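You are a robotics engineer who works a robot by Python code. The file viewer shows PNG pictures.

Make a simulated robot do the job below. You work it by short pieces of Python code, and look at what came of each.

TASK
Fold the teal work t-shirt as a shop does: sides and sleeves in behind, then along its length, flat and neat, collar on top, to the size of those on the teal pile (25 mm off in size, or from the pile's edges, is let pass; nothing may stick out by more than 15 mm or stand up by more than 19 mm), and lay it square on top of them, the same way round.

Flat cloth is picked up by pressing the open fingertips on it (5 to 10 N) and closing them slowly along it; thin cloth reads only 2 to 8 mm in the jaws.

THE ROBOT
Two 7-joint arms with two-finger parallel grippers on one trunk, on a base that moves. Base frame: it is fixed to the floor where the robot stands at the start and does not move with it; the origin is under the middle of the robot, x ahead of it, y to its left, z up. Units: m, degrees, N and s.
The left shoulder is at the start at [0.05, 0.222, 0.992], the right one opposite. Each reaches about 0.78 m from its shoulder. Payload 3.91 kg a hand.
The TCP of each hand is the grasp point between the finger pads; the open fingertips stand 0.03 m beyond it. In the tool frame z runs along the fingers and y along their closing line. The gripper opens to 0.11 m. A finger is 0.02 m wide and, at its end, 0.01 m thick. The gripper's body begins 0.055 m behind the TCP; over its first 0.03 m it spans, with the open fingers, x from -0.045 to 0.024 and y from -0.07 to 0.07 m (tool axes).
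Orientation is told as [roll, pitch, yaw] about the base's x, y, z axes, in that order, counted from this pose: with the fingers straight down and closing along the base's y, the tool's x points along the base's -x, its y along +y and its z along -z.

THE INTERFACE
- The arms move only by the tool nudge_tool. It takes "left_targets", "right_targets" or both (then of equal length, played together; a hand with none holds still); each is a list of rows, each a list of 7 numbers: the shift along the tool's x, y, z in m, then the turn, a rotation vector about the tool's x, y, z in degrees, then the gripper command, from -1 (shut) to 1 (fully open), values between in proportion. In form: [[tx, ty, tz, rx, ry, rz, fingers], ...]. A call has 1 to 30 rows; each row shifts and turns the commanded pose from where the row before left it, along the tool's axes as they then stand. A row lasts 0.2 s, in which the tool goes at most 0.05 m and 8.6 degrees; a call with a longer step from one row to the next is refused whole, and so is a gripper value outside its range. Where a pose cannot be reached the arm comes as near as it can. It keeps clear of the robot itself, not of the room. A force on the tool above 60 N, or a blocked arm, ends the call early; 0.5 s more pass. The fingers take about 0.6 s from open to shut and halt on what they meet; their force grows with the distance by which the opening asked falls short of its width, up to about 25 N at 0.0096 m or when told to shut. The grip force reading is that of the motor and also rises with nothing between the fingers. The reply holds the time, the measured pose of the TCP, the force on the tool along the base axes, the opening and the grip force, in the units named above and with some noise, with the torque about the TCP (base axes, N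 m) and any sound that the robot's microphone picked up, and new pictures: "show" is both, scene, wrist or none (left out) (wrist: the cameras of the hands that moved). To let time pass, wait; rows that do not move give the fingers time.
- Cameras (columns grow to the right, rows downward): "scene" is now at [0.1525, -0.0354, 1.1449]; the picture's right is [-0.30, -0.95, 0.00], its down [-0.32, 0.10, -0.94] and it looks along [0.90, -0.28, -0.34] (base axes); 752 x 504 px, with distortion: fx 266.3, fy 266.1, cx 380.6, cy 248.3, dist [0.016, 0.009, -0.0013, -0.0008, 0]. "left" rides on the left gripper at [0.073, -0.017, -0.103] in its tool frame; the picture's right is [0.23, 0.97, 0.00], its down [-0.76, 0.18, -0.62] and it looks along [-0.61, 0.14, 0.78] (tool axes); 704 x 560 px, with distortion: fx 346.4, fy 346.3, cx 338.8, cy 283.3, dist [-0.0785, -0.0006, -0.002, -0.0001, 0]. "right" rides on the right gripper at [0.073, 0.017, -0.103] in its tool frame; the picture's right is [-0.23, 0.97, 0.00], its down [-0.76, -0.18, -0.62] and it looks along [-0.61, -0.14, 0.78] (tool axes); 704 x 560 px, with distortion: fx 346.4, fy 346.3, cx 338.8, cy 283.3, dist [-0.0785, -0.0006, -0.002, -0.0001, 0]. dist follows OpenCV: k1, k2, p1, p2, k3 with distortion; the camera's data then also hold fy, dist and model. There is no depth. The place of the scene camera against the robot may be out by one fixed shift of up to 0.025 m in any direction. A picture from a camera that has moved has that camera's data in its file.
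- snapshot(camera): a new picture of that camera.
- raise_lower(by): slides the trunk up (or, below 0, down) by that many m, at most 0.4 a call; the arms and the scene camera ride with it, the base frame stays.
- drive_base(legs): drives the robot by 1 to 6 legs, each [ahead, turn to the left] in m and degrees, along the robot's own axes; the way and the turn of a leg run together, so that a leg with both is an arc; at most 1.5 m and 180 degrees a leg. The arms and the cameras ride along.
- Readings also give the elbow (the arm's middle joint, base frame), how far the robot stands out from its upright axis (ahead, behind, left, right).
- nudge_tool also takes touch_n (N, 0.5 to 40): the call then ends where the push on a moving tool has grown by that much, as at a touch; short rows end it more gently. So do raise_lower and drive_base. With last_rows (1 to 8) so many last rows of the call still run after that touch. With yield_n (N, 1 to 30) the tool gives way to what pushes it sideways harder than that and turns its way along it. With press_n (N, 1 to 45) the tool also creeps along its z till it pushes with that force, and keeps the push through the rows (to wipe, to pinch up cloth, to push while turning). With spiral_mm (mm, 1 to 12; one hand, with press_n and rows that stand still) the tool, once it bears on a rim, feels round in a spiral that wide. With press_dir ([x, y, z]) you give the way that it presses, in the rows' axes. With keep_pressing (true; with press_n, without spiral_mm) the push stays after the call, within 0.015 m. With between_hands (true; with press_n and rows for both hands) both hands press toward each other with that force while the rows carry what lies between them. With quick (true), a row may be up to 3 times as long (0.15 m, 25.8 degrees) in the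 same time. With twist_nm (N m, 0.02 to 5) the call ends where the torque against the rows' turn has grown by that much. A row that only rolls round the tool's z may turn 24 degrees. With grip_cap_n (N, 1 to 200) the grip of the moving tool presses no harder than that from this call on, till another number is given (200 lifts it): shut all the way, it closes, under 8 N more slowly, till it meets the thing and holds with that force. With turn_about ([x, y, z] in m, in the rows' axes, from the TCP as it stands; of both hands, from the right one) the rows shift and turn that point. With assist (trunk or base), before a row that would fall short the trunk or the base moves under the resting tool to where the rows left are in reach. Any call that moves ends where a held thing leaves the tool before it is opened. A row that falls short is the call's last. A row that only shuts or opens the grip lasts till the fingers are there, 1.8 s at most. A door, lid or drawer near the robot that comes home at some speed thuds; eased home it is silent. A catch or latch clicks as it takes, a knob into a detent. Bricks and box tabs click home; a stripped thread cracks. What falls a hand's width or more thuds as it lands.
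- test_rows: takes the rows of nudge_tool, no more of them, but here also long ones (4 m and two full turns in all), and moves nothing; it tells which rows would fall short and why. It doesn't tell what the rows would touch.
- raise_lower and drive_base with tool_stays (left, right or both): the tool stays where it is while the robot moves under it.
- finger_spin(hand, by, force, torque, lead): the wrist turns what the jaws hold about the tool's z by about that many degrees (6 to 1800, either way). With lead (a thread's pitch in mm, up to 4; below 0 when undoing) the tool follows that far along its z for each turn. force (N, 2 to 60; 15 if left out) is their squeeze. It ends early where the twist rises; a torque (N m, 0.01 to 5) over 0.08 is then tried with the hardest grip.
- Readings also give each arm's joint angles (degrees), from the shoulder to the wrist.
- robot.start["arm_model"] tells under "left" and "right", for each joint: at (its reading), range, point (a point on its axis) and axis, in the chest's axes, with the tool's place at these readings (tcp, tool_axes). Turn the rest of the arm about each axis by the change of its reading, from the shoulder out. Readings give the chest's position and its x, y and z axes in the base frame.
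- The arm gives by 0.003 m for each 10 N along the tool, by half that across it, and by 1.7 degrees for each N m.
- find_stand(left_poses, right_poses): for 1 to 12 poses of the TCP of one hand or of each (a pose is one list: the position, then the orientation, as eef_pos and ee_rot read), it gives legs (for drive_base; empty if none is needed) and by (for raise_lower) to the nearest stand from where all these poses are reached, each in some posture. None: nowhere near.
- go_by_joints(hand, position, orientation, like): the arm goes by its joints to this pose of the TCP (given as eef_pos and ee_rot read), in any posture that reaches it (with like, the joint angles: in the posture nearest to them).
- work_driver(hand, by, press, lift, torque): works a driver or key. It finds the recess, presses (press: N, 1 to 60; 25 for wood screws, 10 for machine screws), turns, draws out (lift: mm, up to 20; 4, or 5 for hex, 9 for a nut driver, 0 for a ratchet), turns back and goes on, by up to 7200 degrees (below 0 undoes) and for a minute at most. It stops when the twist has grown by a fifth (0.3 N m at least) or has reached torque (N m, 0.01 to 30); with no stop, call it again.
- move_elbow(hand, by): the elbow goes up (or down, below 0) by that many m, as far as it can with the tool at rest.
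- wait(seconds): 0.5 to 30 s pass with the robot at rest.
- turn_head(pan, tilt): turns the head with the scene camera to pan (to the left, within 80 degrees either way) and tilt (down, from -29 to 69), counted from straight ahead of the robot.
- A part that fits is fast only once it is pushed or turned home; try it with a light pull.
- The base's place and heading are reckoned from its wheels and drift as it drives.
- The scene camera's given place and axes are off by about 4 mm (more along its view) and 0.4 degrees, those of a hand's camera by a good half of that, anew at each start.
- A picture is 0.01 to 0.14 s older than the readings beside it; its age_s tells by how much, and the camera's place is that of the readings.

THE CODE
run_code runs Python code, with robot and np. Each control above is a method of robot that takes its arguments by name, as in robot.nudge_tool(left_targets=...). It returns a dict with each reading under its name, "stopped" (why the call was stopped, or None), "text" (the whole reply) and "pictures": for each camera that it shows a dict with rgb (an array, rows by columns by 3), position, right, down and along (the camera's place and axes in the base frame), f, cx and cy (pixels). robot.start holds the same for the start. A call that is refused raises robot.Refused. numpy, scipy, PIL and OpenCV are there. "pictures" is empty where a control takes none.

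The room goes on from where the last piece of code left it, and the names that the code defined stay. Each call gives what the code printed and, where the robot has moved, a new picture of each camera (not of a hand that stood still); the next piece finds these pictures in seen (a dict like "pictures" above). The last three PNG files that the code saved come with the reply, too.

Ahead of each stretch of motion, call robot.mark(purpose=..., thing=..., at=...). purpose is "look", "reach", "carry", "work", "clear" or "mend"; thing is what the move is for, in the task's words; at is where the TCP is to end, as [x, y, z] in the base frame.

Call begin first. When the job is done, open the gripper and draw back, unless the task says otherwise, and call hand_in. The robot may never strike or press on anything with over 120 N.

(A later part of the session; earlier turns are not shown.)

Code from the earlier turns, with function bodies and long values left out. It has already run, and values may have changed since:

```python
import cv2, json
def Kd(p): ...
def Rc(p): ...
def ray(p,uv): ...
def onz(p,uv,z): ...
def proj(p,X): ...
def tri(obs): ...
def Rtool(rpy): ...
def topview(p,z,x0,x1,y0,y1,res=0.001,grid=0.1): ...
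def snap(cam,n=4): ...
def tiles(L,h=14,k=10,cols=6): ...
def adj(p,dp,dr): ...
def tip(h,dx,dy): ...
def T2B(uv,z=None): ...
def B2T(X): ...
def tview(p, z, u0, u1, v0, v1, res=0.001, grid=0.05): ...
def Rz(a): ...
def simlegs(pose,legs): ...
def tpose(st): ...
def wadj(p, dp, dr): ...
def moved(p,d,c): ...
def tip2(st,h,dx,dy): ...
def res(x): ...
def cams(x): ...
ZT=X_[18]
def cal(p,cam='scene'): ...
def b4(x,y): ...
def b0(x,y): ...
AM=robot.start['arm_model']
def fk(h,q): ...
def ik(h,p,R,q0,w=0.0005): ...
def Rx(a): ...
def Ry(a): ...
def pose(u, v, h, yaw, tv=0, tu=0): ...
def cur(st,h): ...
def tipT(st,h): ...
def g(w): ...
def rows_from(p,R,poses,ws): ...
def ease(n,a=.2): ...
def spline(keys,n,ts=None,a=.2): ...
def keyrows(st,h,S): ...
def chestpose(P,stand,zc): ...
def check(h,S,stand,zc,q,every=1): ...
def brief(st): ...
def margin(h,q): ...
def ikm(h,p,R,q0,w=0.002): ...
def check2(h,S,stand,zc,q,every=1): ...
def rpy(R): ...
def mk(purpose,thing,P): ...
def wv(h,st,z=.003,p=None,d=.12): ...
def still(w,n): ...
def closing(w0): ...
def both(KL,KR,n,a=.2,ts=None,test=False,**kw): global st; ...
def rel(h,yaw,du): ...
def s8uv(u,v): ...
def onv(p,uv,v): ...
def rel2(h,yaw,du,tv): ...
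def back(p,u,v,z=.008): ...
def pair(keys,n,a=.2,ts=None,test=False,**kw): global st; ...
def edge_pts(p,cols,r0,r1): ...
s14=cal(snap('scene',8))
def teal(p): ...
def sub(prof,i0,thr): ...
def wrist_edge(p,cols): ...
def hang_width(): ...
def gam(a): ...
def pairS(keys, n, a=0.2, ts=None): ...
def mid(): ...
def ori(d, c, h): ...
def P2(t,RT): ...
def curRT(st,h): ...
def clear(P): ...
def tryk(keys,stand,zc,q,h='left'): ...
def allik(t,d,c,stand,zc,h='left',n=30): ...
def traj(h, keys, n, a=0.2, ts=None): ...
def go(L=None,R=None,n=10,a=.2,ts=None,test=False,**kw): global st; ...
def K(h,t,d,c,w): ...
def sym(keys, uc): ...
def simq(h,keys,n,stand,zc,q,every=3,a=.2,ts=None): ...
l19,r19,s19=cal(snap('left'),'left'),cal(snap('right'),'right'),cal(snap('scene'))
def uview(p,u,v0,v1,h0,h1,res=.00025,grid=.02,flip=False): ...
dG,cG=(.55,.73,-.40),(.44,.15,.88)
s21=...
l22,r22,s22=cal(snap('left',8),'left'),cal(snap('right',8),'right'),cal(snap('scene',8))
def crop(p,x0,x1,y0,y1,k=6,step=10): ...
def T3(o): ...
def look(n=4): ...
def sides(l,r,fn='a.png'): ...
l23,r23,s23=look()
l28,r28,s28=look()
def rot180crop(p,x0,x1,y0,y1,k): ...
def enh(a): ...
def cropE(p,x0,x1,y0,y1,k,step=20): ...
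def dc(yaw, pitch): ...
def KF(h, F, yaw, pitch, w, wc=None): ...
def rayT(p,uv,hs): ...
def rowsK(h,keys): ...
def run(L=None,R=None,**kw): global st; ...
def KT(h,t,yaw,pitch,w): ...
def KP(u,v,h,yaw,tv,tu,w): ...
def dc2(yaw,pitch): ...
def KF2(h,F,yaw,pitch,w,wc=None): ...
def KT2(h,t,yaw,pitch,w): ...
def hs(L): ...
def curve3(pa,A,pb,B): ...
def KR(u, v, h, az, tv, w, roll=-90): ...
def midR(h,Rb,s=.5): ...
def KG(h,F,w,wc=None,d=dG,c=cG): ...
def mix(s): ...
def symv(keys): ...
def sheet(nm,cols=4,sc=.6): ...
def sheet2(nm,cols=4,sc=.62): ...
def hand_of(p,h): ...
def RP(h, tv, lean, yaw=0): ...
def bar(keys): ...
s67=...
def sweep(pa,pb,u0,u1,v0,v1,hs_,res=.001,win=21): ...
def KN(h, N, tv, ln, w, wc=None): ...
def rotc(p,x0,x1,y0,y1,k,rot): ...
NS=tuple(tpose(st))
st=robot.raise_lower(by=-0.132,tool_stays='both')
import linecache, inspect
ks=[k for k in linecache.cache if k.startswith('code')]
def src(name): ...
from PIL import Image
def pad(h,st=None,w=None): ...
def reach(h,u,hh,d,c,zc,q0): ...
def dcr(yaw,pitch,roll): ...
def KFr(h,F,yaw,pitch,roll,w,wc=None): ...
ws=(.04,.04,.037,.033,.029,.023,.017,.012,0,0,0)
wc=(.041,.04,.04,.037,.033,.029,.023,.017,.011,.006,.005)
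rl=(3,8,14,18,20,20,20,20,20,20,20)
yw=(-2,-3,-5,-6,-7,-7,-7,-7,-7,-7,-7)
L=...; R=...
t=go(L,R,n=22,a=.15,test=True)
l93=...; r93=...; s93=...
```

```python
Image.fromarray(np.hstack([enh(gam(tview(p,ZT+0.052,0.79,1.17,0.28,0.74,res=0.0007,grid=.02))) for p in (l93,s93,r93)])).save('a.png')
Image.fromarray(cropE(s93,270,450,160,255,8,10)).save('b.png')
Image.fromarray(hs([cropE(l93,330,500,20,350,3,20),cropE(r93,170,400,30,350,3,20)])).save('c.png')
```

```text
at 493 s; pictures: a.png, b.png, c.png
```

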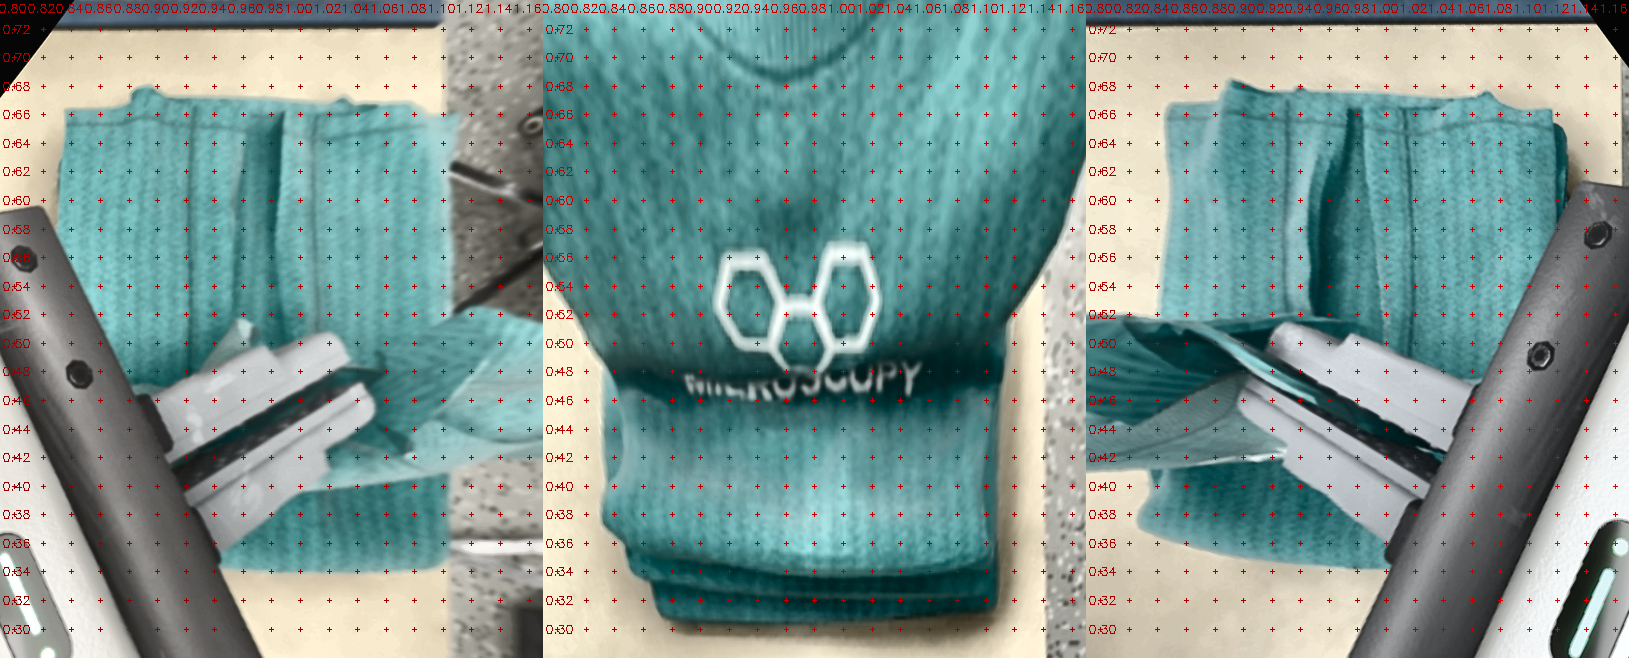

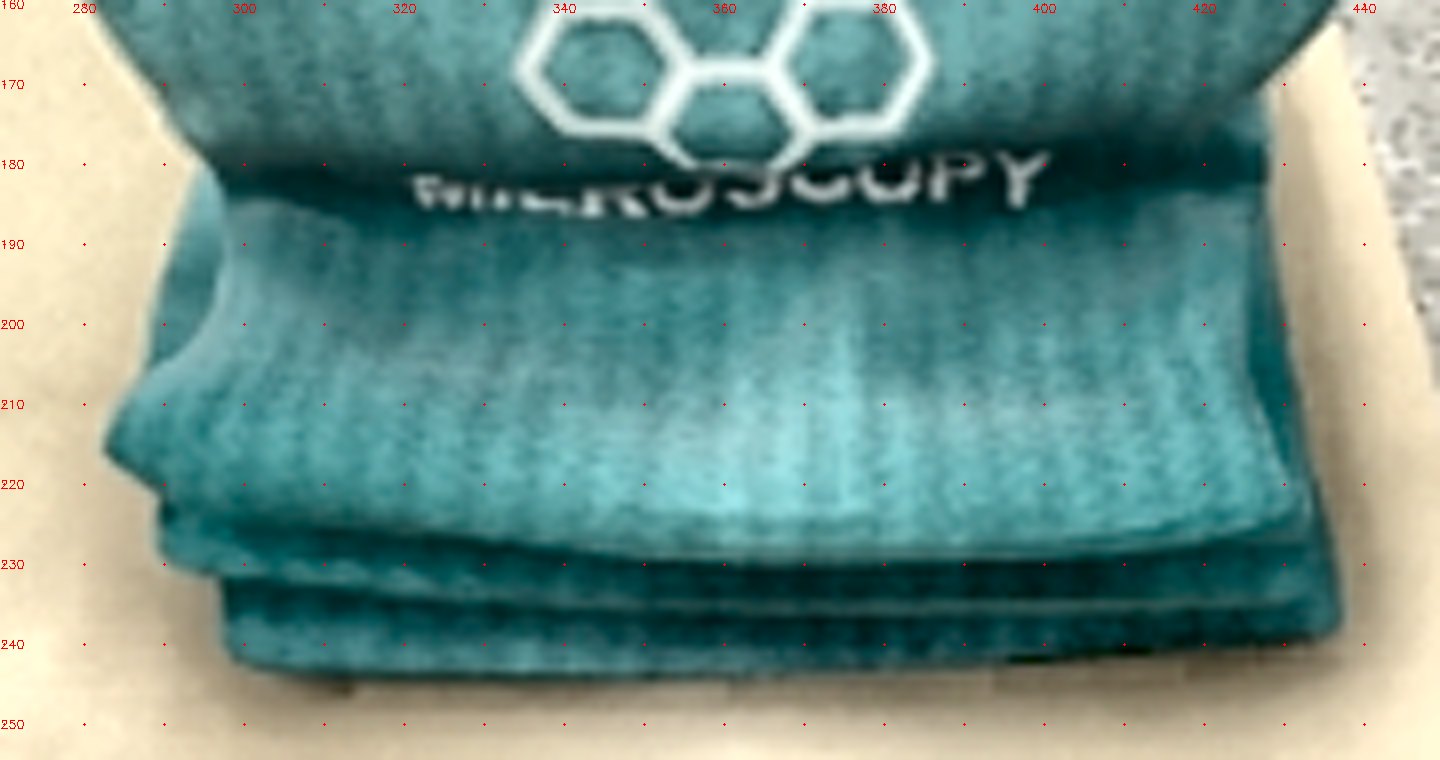

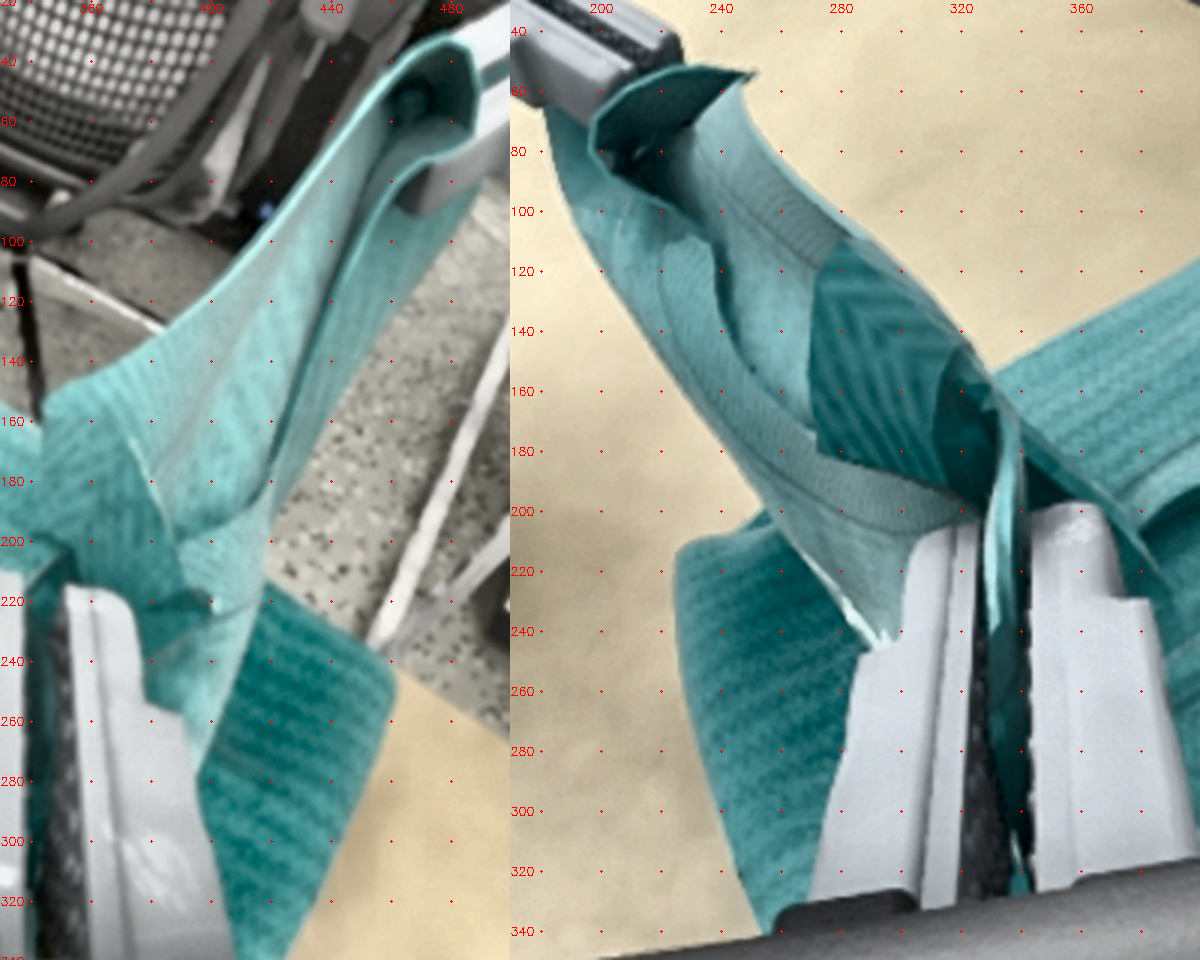

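```python
print('L nose corner',T3([(r93,(225,210)),(s93,(283,215))]))
print('R nose corner',T3([(l93,(461,245)),(s93,(432,223))]))
print('L collar tip',T3([(r93,(251,54)),(s93,(313,86))]),T3([(l93,(345,156)),(s93,(313,86))]))
print('R collar tip',T3([(l93,(478,32)),(s93,(404,68))]),T3([(r93,(275,108)),(s93,(404,68))]))
def rayv(p,uv,vs):
    r=ray(p,[uv])[0]; o=np.array(p['position']); O=B2T(o)-[0,0,ZT]; D=B2T(o+r)-B2T(o)
    return [np.round(O+D*(v-O[1])/D[1],3).tolist() for v in vs]
for n,uv in (('neck seam',(358,133)),('hex top',(360,158.5)),('hex mid',(360,168)),('hex bot',(360,181)),('text base',(360,186))): print(n,rayv(s93,uv,(.44,.45,.46,.47)))
Image.fromarray(np.hstack([enh(gam(tview(p,ZT+0.06,0.79,1.17,0.28,0.74,res=0.0005,grid=.02))) for p in (s19,s21)])).save('a.png')
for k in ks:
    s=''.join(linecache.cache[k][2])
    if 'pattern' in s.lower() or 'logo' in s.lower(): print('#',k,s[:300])
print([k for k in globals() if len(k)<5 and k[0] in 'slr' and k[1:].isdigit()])
```

```text
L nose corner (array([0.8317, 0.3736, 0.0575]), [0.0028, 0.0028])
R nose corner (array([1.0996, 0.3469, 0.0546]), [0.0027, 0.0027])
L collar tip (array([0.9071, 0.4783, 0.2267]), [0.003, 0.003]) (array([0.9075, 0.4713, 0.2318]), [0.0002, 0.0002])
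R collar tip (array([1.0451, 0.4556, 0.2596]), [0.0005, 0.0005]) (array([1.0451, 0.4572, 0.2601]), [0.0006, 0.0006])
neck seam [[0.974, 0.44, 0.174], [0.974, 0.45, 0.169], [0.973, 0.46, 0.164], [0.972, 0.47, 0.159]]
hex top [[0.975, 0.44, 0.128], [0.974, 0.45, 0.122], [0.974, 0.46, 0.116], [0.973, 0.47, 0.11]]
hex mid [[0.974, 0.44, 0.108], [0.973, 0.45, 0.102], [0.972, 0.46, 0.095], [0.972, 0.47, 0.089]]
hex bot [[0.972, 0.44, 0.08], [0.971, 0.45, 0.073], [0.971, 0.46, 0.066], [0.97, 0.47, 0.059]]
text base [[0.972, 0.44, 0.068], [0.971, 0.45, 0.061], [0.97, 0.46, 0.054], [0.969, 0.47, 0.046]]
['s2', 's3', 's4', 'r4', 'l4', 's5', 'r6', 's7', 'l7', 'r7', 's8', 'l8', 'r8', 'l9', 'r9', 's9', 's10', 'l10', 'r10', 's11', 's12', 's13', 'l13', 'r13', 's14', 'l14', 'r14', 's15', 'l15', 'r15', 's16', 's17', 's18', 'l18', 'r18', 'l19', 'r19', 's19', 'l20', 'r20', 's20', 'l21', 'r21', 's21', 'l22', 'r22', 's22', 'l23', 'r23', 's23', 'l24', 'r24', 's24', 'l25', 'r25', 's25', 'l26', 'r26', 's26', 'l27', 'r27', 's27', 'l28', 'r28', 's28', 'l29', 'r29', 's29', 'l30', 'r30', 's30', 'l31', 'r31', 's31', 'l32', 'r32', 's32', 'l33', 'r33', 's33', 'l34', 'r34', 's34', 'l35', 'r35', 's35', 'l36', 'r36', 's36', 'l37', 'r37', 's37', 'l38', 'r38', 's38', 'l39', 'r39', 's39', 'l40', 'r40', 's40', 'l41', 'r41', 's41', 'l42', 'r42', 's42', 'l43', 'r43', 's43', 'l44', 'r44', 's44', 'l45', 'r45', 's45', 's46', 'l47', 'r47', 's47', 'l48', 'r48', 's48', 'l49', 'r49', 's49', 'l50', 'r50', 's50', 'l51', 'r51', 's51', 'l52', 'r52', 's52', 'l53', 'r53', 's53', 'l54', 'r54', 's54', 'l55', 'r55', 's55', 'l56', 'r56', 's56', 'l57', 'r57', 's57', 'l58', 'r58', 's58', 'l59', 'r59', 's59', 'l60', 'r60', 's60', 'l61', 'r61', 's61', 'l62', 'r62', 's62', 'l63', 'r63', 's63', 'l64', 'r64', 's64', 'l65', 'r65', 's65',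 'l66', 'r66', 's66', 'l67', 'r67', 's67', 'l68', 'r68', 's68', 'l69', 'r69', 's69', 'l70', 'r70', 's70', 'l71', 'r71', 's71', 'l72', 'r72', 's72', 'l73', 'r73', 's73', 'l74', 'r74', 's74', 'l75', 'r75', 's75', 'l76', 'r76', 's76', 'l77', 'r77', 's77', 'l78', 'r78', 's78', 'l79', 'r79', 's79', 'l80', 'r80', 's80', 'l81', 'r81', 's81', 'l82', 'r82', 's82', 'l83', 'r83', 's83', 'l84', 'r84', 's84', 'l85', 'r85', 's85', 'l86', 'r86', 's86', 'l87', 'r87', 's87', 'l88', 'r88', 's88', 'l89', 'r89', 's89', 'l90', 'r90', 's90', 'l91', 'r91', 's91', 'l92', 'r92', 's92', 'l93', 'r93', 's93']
at 493 s; pictures: a.png
```

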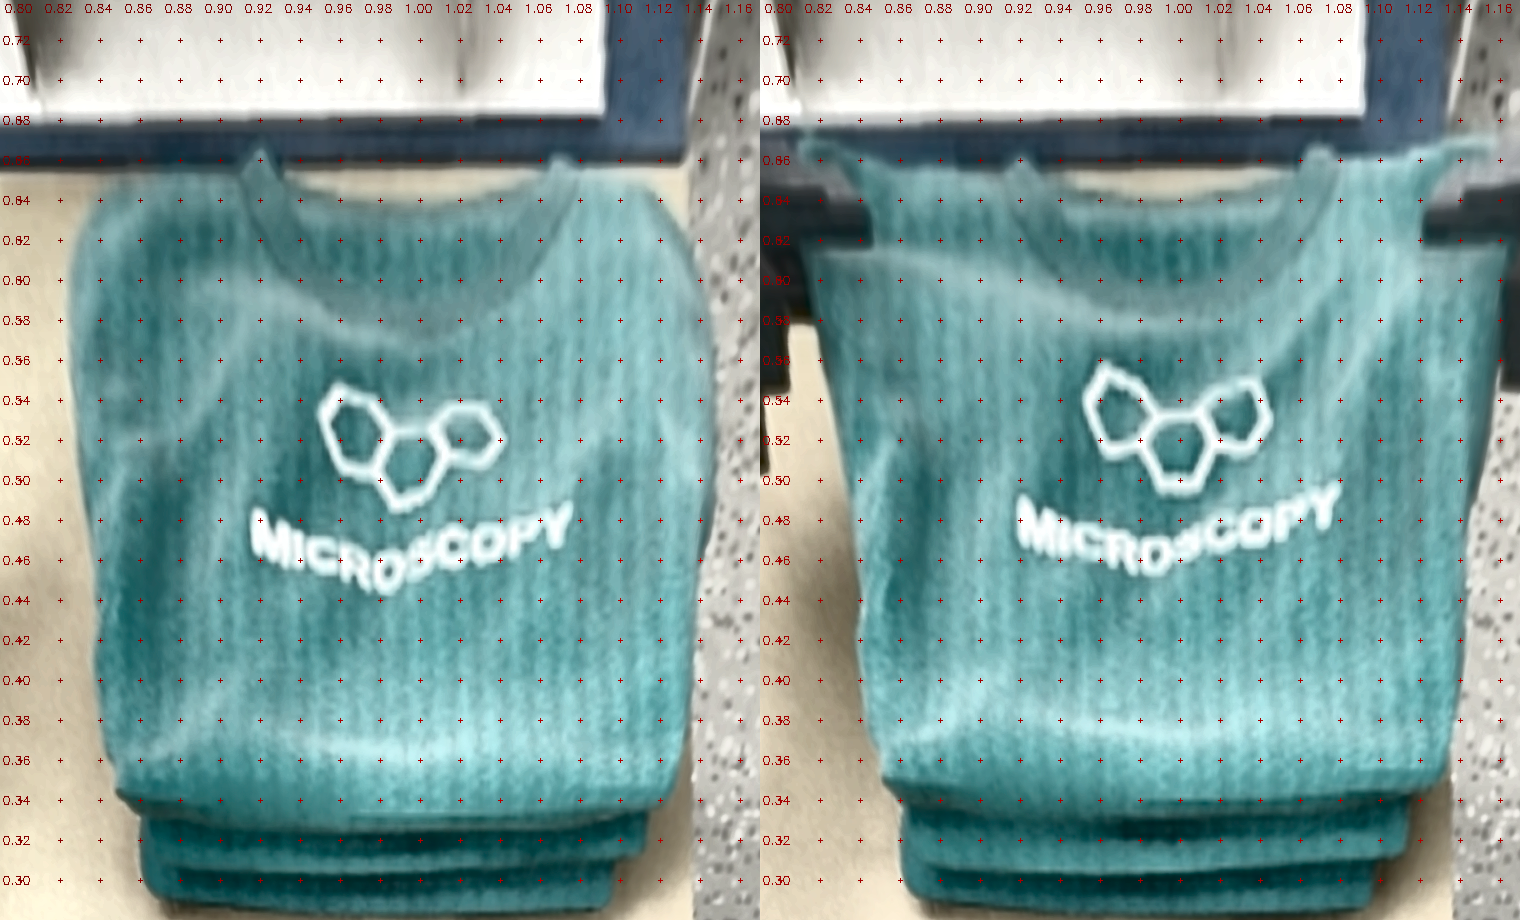

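```python
Image.fromarray(np.hstack([enh(gam(tview(p,ZT+0.038,0.80,1.17,0.28,0.74,res=0.0005,grid=.02))) for p in (s14,s67)])).save('a.png')
Image.fromarray(np.hstack([enh(gam(tview(p,ZT+0.038,0.80,1.17,0.36,0.74,res=0.0005,grid=.02))) for p in (l22,r22)])).save('b.png')
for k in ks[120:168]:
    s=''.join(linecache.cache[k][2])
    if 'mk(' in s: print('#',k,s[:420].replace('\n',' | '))
```

```text
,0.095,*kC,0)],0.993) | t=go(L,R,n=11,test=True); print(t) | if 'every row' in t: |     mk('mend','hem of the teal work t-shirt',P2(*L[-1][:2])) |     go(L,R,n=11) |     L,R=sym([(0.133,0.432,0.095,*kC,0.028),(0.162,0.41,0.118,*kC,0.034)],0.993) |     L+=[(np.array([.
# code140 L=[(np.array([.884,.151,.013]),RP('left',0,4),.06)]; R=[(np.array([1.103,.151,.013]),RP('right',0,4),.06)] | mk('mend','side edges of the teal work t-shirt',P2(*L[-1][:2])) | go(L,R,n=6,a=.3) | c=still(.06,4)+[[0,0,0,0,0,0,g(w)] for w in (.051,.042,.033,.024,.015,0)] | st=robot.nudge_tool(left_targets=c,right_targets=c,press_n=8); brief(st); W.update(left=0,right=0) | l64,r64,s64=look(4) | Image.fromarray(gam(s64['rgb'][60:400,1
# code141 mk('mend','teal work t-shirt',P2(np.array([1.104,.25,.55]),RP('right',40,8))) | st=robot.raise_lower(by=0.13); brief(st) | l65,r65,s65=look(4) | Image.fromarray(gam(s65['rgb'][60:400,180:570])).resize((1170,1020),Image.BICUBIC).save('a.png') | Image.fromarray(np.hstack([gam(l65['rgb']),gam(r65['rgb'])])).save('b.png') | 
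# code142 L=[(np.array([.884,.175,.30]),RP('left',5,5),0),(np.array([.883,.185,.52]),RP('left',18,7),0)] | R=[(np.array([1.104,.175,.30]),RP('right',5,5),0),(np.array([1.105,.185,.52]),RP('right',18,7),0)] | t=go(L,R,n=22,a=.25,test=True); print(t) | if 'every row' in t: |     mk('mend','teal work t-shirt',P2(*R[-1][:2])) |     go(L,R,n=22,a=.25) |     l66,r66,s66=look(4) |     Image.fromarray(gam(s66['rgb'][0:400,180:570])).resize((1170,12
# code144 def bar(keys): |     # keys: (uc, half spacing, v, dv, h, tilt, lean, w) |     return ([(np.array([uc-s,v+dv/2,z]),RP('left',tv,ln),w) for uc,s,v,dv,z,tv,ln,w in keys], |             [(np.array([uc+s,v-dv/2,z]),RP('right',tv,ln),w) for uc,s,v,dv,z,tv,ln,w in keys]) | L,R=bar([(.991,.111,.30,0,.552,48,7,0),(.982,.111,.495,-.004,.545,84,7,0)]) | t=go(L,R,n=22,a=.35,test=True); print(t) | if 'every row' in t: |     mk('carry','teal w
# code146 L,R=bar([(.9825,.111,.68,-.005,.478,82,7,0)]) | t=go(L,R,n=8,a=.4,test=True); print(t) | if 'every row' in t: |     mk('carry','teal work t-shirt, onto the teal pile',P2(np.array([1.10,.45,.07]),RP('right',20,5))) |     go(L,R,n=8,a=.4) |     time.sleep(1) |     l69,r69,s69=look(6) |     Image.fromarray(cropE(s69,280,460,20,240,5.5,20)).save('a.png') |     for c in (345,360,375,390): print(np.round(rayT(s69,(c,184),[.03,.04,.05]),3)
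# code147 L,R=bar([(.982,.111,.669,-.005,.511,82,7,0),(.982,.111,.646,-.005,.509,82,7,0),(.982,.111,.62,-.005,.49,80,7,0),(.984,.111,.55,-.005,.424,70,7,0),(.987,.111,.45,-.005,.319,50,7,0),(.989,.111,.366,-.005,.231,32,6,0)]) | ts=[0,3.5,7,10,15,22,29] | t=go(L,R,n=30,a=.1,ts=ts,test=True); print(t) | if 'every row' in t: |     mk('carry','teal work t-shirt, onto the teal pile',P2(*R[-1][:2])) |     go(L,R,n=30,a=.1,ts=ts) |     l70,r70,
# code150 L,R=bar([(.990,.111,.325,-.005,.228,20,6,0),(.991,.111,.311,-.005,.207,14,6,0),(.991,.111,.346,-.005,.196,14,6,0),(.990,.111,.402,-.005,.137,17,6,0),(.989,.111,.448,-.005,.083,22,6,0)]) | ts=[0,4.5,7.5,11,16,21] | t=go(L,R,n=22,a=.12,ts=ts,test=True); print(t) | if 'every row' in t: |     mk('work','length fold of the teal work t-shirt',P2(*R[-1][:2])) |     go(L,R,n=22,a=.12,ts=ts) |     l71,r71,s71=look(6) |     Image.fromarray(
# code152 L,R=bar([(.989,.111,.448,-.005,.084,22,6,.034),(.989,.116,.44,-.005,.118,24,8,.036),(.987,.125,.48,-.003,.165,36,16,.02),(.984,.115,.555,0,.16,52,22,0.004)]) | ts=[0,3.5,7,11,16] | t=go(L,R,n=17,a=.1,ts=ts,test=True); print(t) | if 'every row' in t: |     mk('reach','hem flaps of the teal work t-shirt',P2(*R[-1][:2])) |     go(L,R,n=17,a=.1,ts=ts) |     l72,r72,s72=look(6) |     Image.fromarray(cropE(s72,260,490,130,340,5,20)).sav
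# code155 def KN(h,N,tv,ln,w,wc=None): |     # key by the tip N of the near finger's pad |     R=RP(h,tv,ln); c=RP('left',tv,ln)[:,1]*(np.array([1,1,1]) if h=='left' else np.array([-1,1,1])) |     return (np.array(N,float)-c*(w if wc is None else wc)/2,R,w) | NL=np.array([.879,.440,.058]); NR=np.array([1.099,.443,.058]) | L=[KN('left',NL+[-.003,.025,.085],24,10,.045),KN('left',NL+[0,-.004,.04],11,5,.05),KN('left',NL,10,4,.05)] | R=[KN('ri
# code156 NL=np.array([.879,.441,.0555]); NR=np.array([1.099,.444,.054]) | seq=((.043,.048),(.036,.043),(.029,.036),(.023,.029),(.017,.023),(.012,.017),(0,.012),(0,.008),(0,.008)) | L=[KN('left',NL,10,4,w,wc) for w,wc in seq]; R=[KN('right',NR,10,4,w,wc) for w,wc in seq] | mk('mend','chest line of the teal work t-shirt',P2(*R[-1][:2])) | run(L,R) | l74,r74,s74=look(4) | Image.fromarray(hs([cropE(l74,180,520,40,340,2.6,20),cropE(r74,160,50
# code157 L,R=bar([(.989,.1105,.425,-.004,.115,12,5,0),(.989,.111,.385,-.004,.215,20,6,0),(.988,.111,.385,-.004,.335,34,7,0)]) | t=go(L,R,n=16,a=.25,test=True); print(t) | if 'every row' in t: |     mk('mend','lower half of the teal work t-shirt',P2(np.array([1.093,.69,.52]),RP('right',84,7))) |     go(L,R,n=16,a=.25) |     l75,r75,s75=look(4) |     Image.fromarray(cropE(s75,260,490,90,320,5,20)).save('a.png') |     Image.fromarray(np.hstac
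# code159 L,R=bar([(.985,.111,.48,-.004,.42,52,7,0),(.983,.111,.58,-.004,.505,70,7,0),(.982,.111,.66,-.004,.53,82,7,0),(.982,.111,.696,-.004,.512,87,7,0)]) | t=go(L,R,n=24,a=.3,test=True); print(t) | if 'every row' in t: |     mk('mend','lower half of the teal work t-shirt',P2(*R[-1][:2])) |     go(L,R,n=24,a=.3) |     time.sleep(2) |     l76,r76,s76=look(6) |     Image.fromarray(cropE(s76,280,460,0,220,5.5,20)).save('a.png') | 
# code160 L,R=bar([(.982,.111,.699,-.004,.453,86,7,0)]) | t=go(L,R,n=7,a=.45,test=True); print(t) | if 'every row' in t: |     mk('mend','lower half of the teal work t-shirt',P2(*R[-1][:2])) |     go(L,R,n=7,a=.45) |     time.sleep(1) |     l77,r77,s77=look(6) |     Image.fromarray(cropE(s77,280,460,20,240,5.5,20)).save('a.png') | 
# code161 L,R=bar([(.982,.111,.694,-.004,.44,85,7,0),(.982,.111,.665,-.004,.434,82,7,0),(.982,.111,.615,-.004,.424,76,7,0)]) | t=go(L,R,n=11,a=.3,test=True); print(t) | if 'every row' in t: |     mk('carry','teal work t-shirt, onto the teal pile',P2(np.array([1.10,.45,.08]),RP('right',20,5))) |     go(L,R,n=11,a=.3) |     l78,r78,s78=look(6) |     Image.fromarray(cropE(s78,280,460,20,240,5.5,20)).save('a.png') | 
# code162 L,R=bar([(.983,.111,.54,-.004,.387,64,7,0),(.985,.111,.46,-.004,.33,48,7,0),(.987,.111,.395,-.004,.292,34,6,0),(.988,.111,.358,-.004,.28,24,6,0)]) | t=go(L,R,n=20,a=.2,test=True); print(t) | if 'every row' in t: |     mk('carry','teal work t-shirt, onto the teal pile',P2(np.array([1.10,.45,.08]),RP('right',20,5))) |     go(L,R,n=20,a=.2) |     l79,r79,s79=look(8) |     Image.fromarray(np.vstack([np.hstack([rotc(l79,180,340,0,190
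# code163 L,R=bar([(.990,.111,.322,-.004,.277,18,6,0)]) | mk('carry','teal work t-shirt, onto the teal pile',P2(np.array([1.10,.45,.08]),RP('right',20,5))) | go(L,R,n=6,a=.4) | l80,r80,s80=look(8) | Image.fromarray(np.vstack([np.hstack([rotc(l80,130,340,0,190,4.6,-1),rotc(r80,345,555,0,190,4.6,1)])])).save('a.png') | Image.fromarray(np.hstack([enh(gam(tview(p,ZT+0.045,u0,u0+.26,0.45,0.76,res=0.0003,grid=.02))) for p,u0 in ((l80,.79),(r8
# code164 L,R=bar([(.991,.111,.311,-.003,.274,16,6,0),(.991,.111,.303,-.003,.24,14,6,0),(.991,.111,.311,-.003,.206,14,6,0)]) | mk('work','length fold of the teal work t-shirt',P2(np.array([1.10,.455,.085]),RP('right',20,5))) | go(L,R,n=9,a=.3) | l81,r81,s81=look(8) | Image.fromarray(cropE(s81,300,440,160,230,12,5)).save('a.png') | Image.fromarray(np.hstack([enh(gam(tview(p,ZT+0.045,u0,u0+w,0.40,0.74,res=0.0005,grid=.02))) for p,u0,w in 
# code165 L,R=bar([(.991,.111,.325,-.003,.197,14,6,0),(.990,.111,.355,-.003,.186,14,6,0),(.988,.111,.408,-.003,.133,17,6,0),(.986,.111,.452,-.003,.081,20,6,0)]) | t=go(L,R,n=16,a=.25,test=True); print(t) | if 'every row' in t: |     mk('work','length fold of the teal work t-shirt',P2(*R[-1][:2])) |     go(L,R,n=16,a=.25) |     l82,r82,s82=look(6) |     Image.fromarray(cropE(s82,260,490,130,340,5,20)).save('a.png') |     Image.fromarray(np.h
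at 493 s; pictures: a.png, b.png
```

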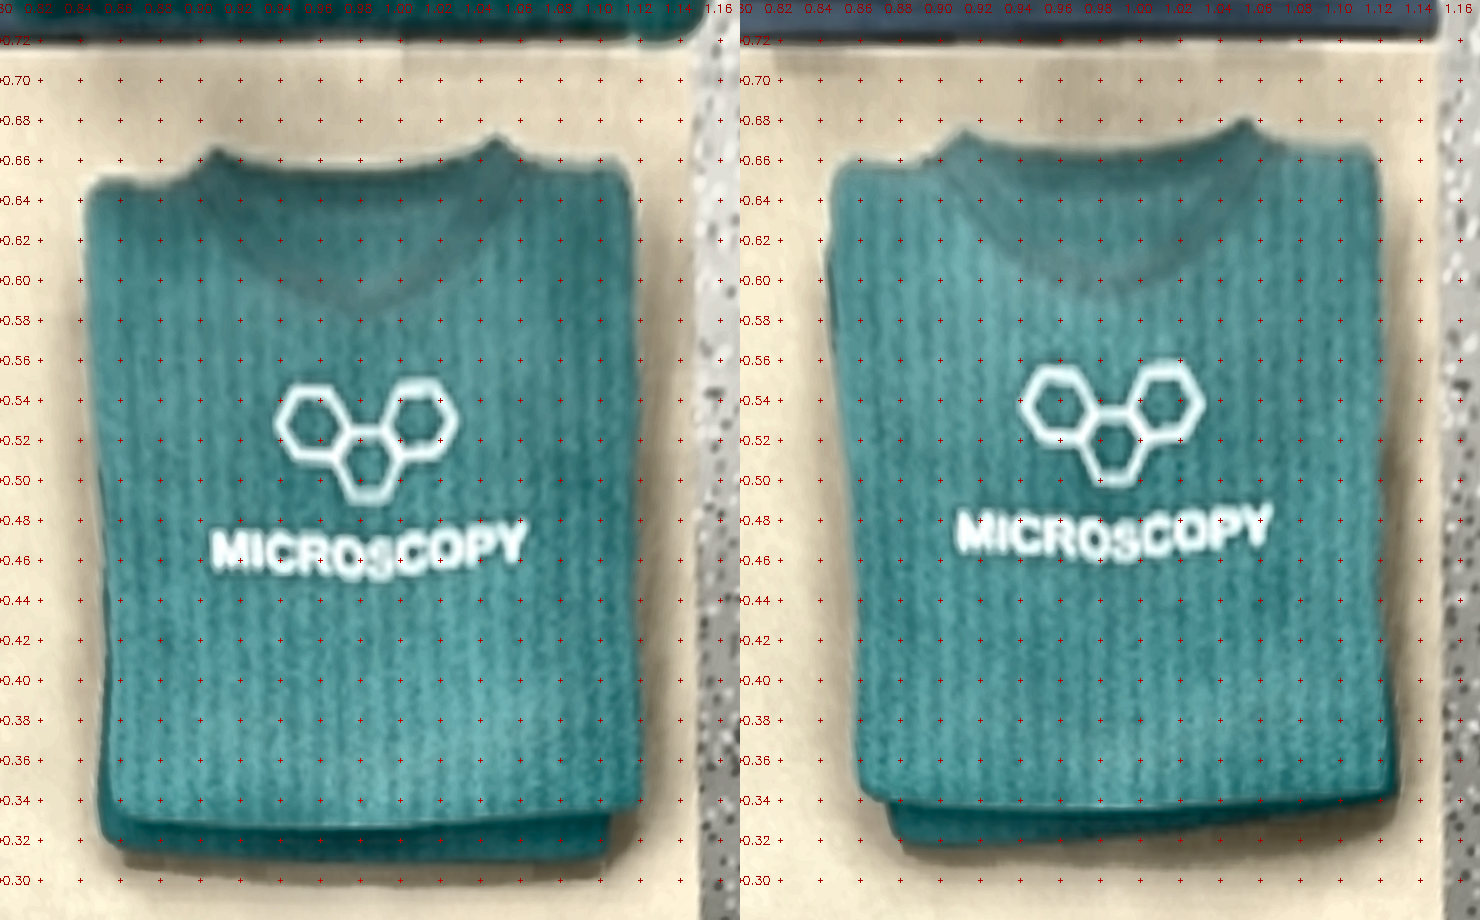

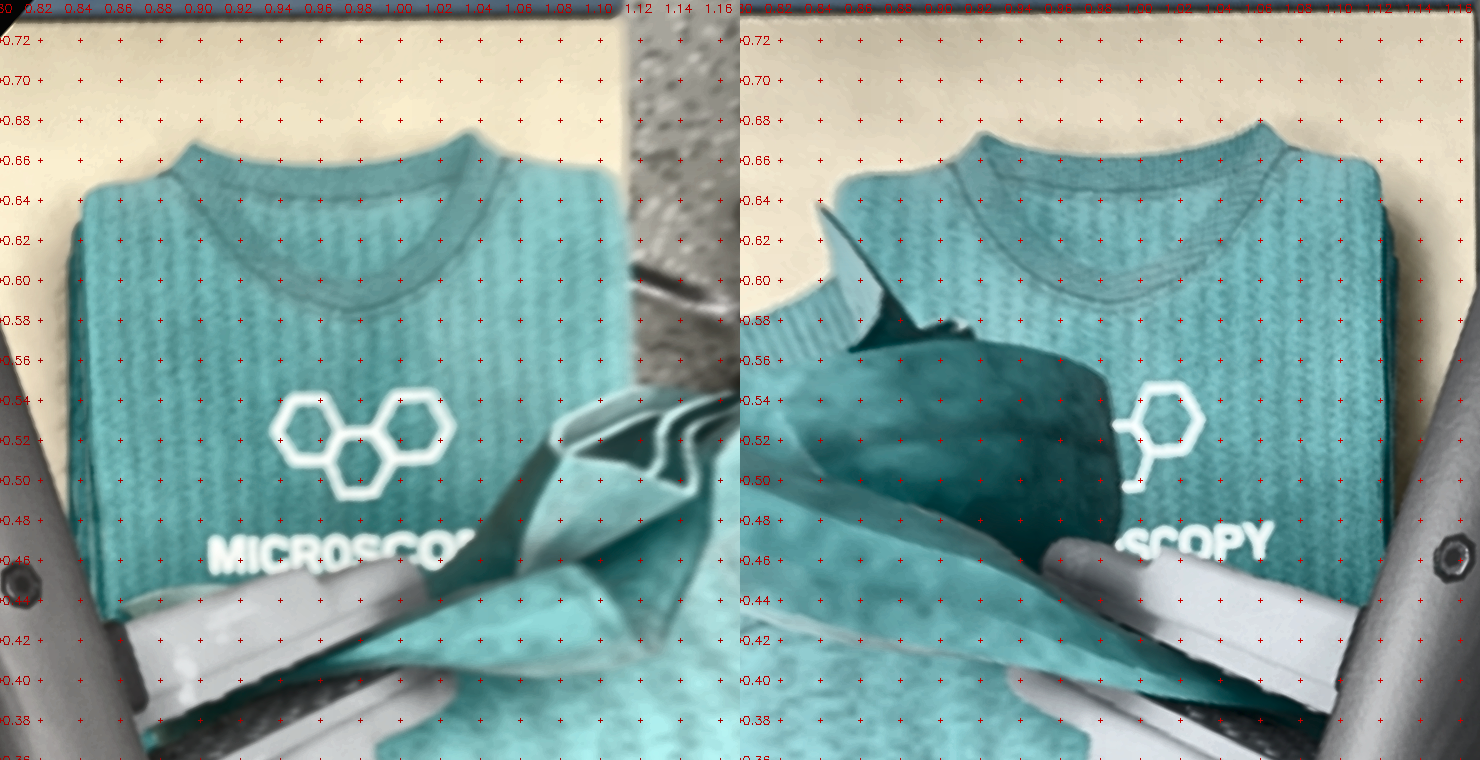

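```python
L,R=symv([(.978,.0995,.515,0,.232,(.82,.42,-.39),(.42,-.88,.2),0),(.980,.100,.575,0,.18,(.70,.58,-.41),(.6,-.6,.5),0),(.981,.100,.612,0,.127,(.61,.68,-.41),(.56,-.25,.78),0)])
t=go(L,R,n=17,a=.2,test=True); print(t)
if 'every row' in t:
    mk('work','shoulder part of the teal work t-shirt',P2(*K('left',(.881,.645,.068),dG,cG,0)[:2]))
    go(L,R,n=17,a=.2)
    l94,r94,s94=look(8)
    Image.fromarray(hs([cropE(l94,60,460,0,350,2,20),cropE(r94,230,630,0,350,2,20)])).save('a.png')
    Image.fromarray(cropE(s94,250,490,80,255,6,20)).save('b.png')
```

```text
left_targets max step 0.018 5.2
right_targets max step 0.018 5.2
every row is in reach
t 496.4 stopped None stand [ 0.9941 -0.1339 89.1803] chest z 1.0994
left tip [0.8808 0.6124 0.1273] F [-1.0149 -2.724  -0.3   ] w 0.0044 4.5 [74.7, 26.2, -73.6, 48.9, -67.0, 29.7, 9.0]
right tip [1.0809 0.6121 0.1267] F [1.2294 0.1367 0.8   ] w 0.0053 4.6 [67.3, 17.3, -51.1, 45.9, -90.4, 37.4, 12.3]
["left joints allow a turn about the tool's z of: [180.0, -220.0]", "right joints allow a turn about the tool's z of: [160.0, -180.0]"]
at 497 s; pictures: scene, right, left, a.png, b.png
```

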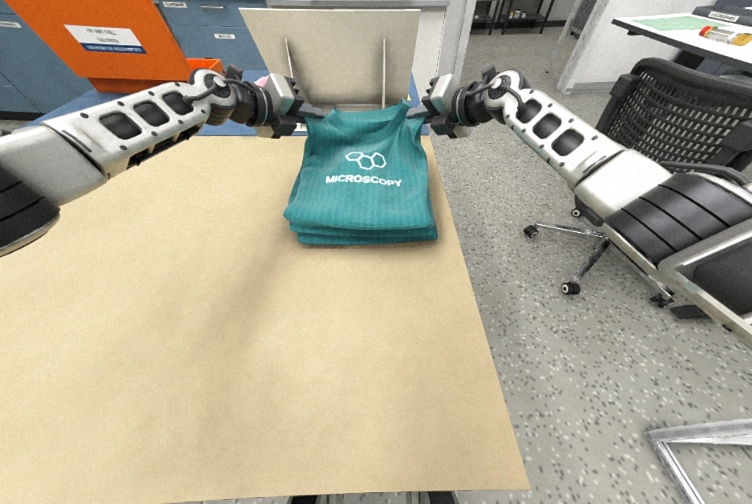

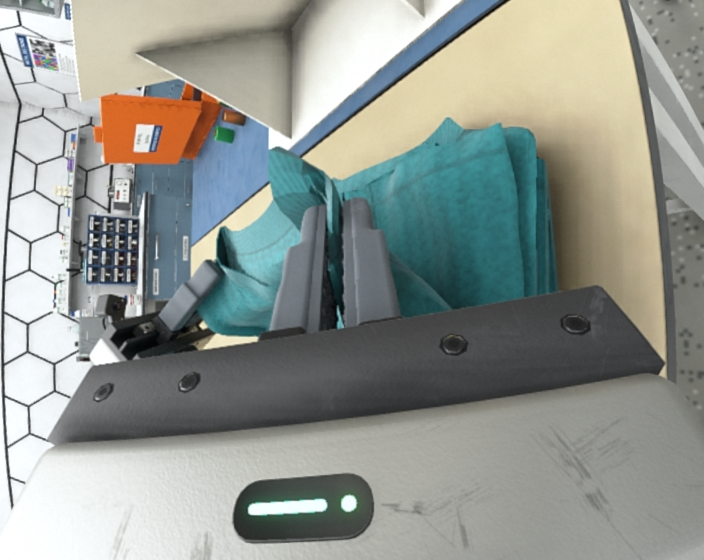

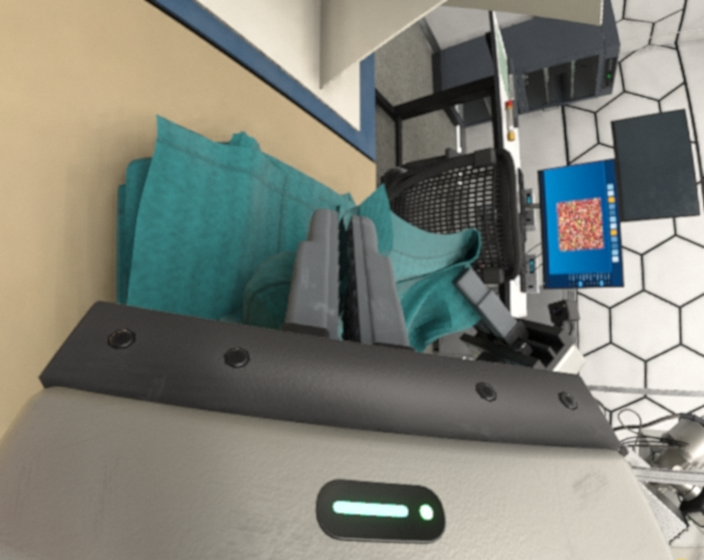

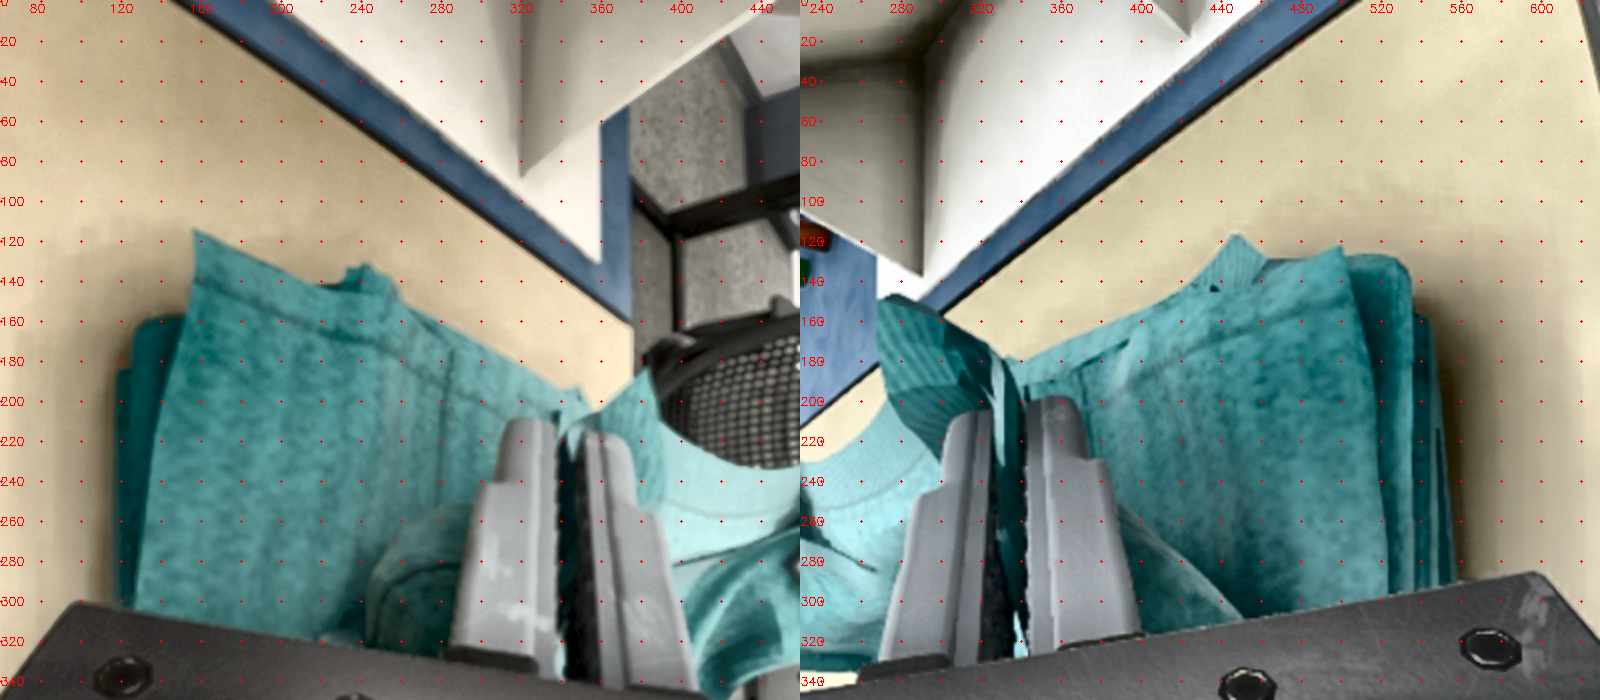

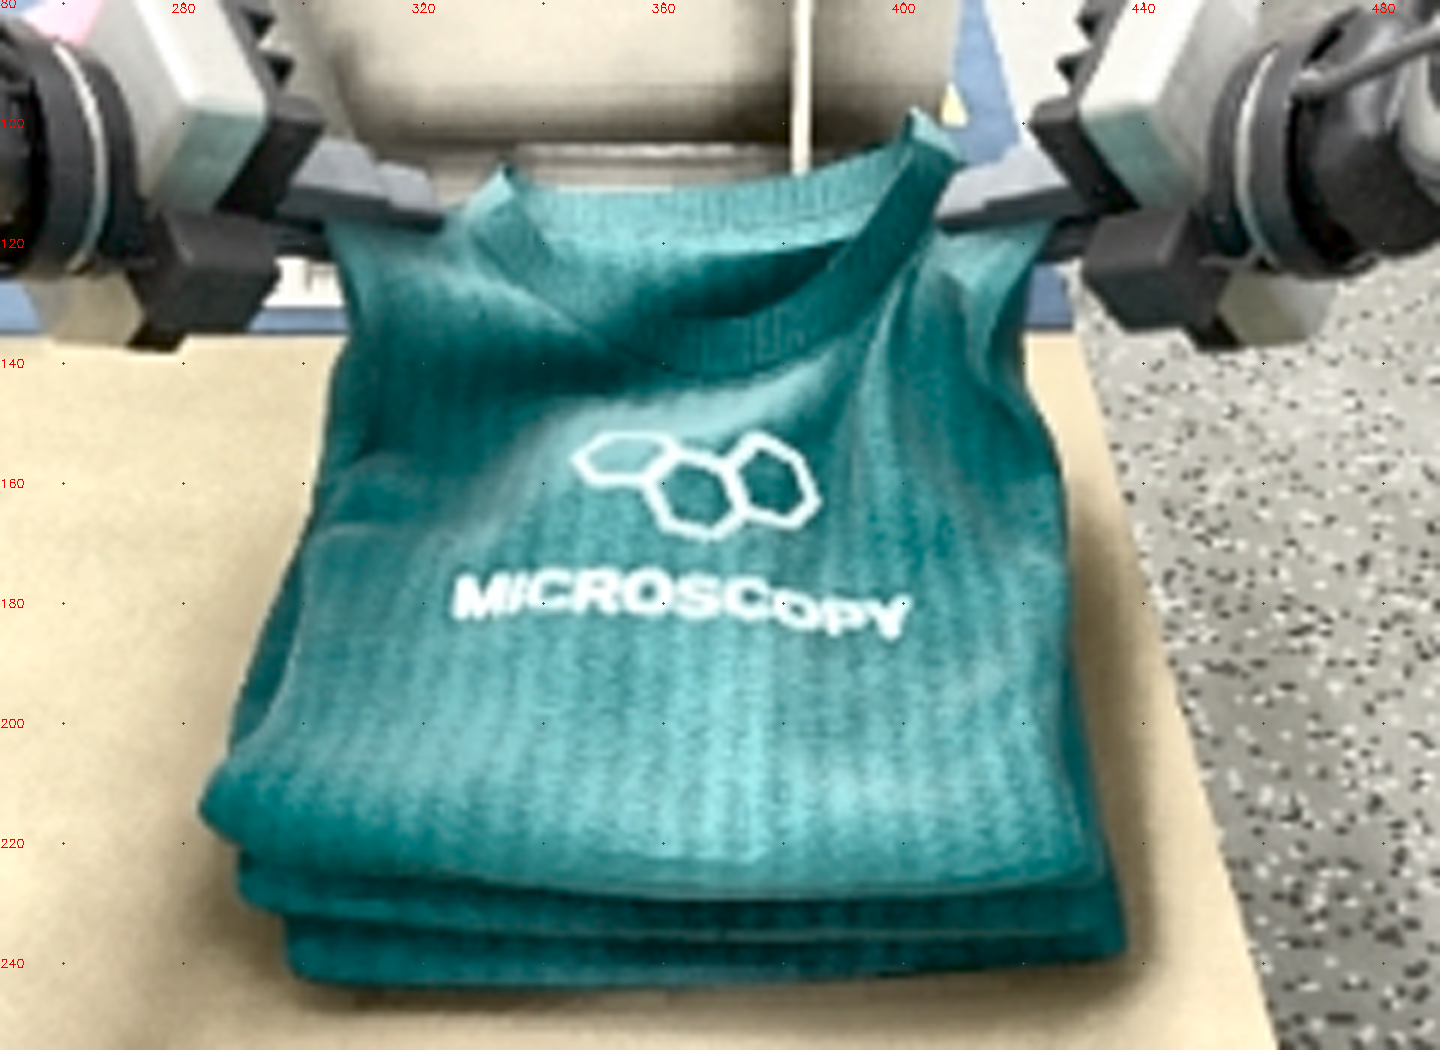

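```python
L=[K('left',(.879,.649,.098),(.55,.74,-.38),(.48,.02,.87),0)]
R=[K('right',(1.082,.634,.095),(.57,.72,-.39),(.5,0,.86),0)]
t=go(L,R,n=8,a=.35,test=True); print(t)
if 'every row' in t:
    mk('work','shoulder part of the teal work t-shirt',P2(*L[-1][:2]))
    go(L,R,n=8,a=.35)
    l95,r95,s95=look(8)
    Image.fromarray(hs([cropE(l95,130,530,40,350,2,20),cropE(r95,170,570,40,350,2,20)])).save('a.png')
    Image.fromarray(cropE(s95,260,470,95,255,7,20)).save('b.png')
```

```text
left_targets max step 0.008 3.1
right_targets max step 0.007 2.7
every row is in reach
t 499.5 stopped None stand [ 0.9941 -0.1339 89.1803] chest z 1.0994
left tip [0.88   0.6484 0.0983] F [-1.7381 -1.9259  0.3   ] w 0.0044 4.5 [72.7, 14.7, -67.1, 28.4, -60.3, 28.3, 8.3]
right tip [1.0822 0.6334 0.0944] F [-0.7017  0.166   0.5   ] w 0.0053 4.3 [67.5, 10.6, -48.0, 32.2, -86.8, 33.7, 15.4]
["left joints allow a turn about the tool's z of: [180.0, -180.0]", "right joints allow a turn about the tool's z of: [160.0, -180.0]"]
at 500 s; pictures: scene, right, left, a.png, b.png
```

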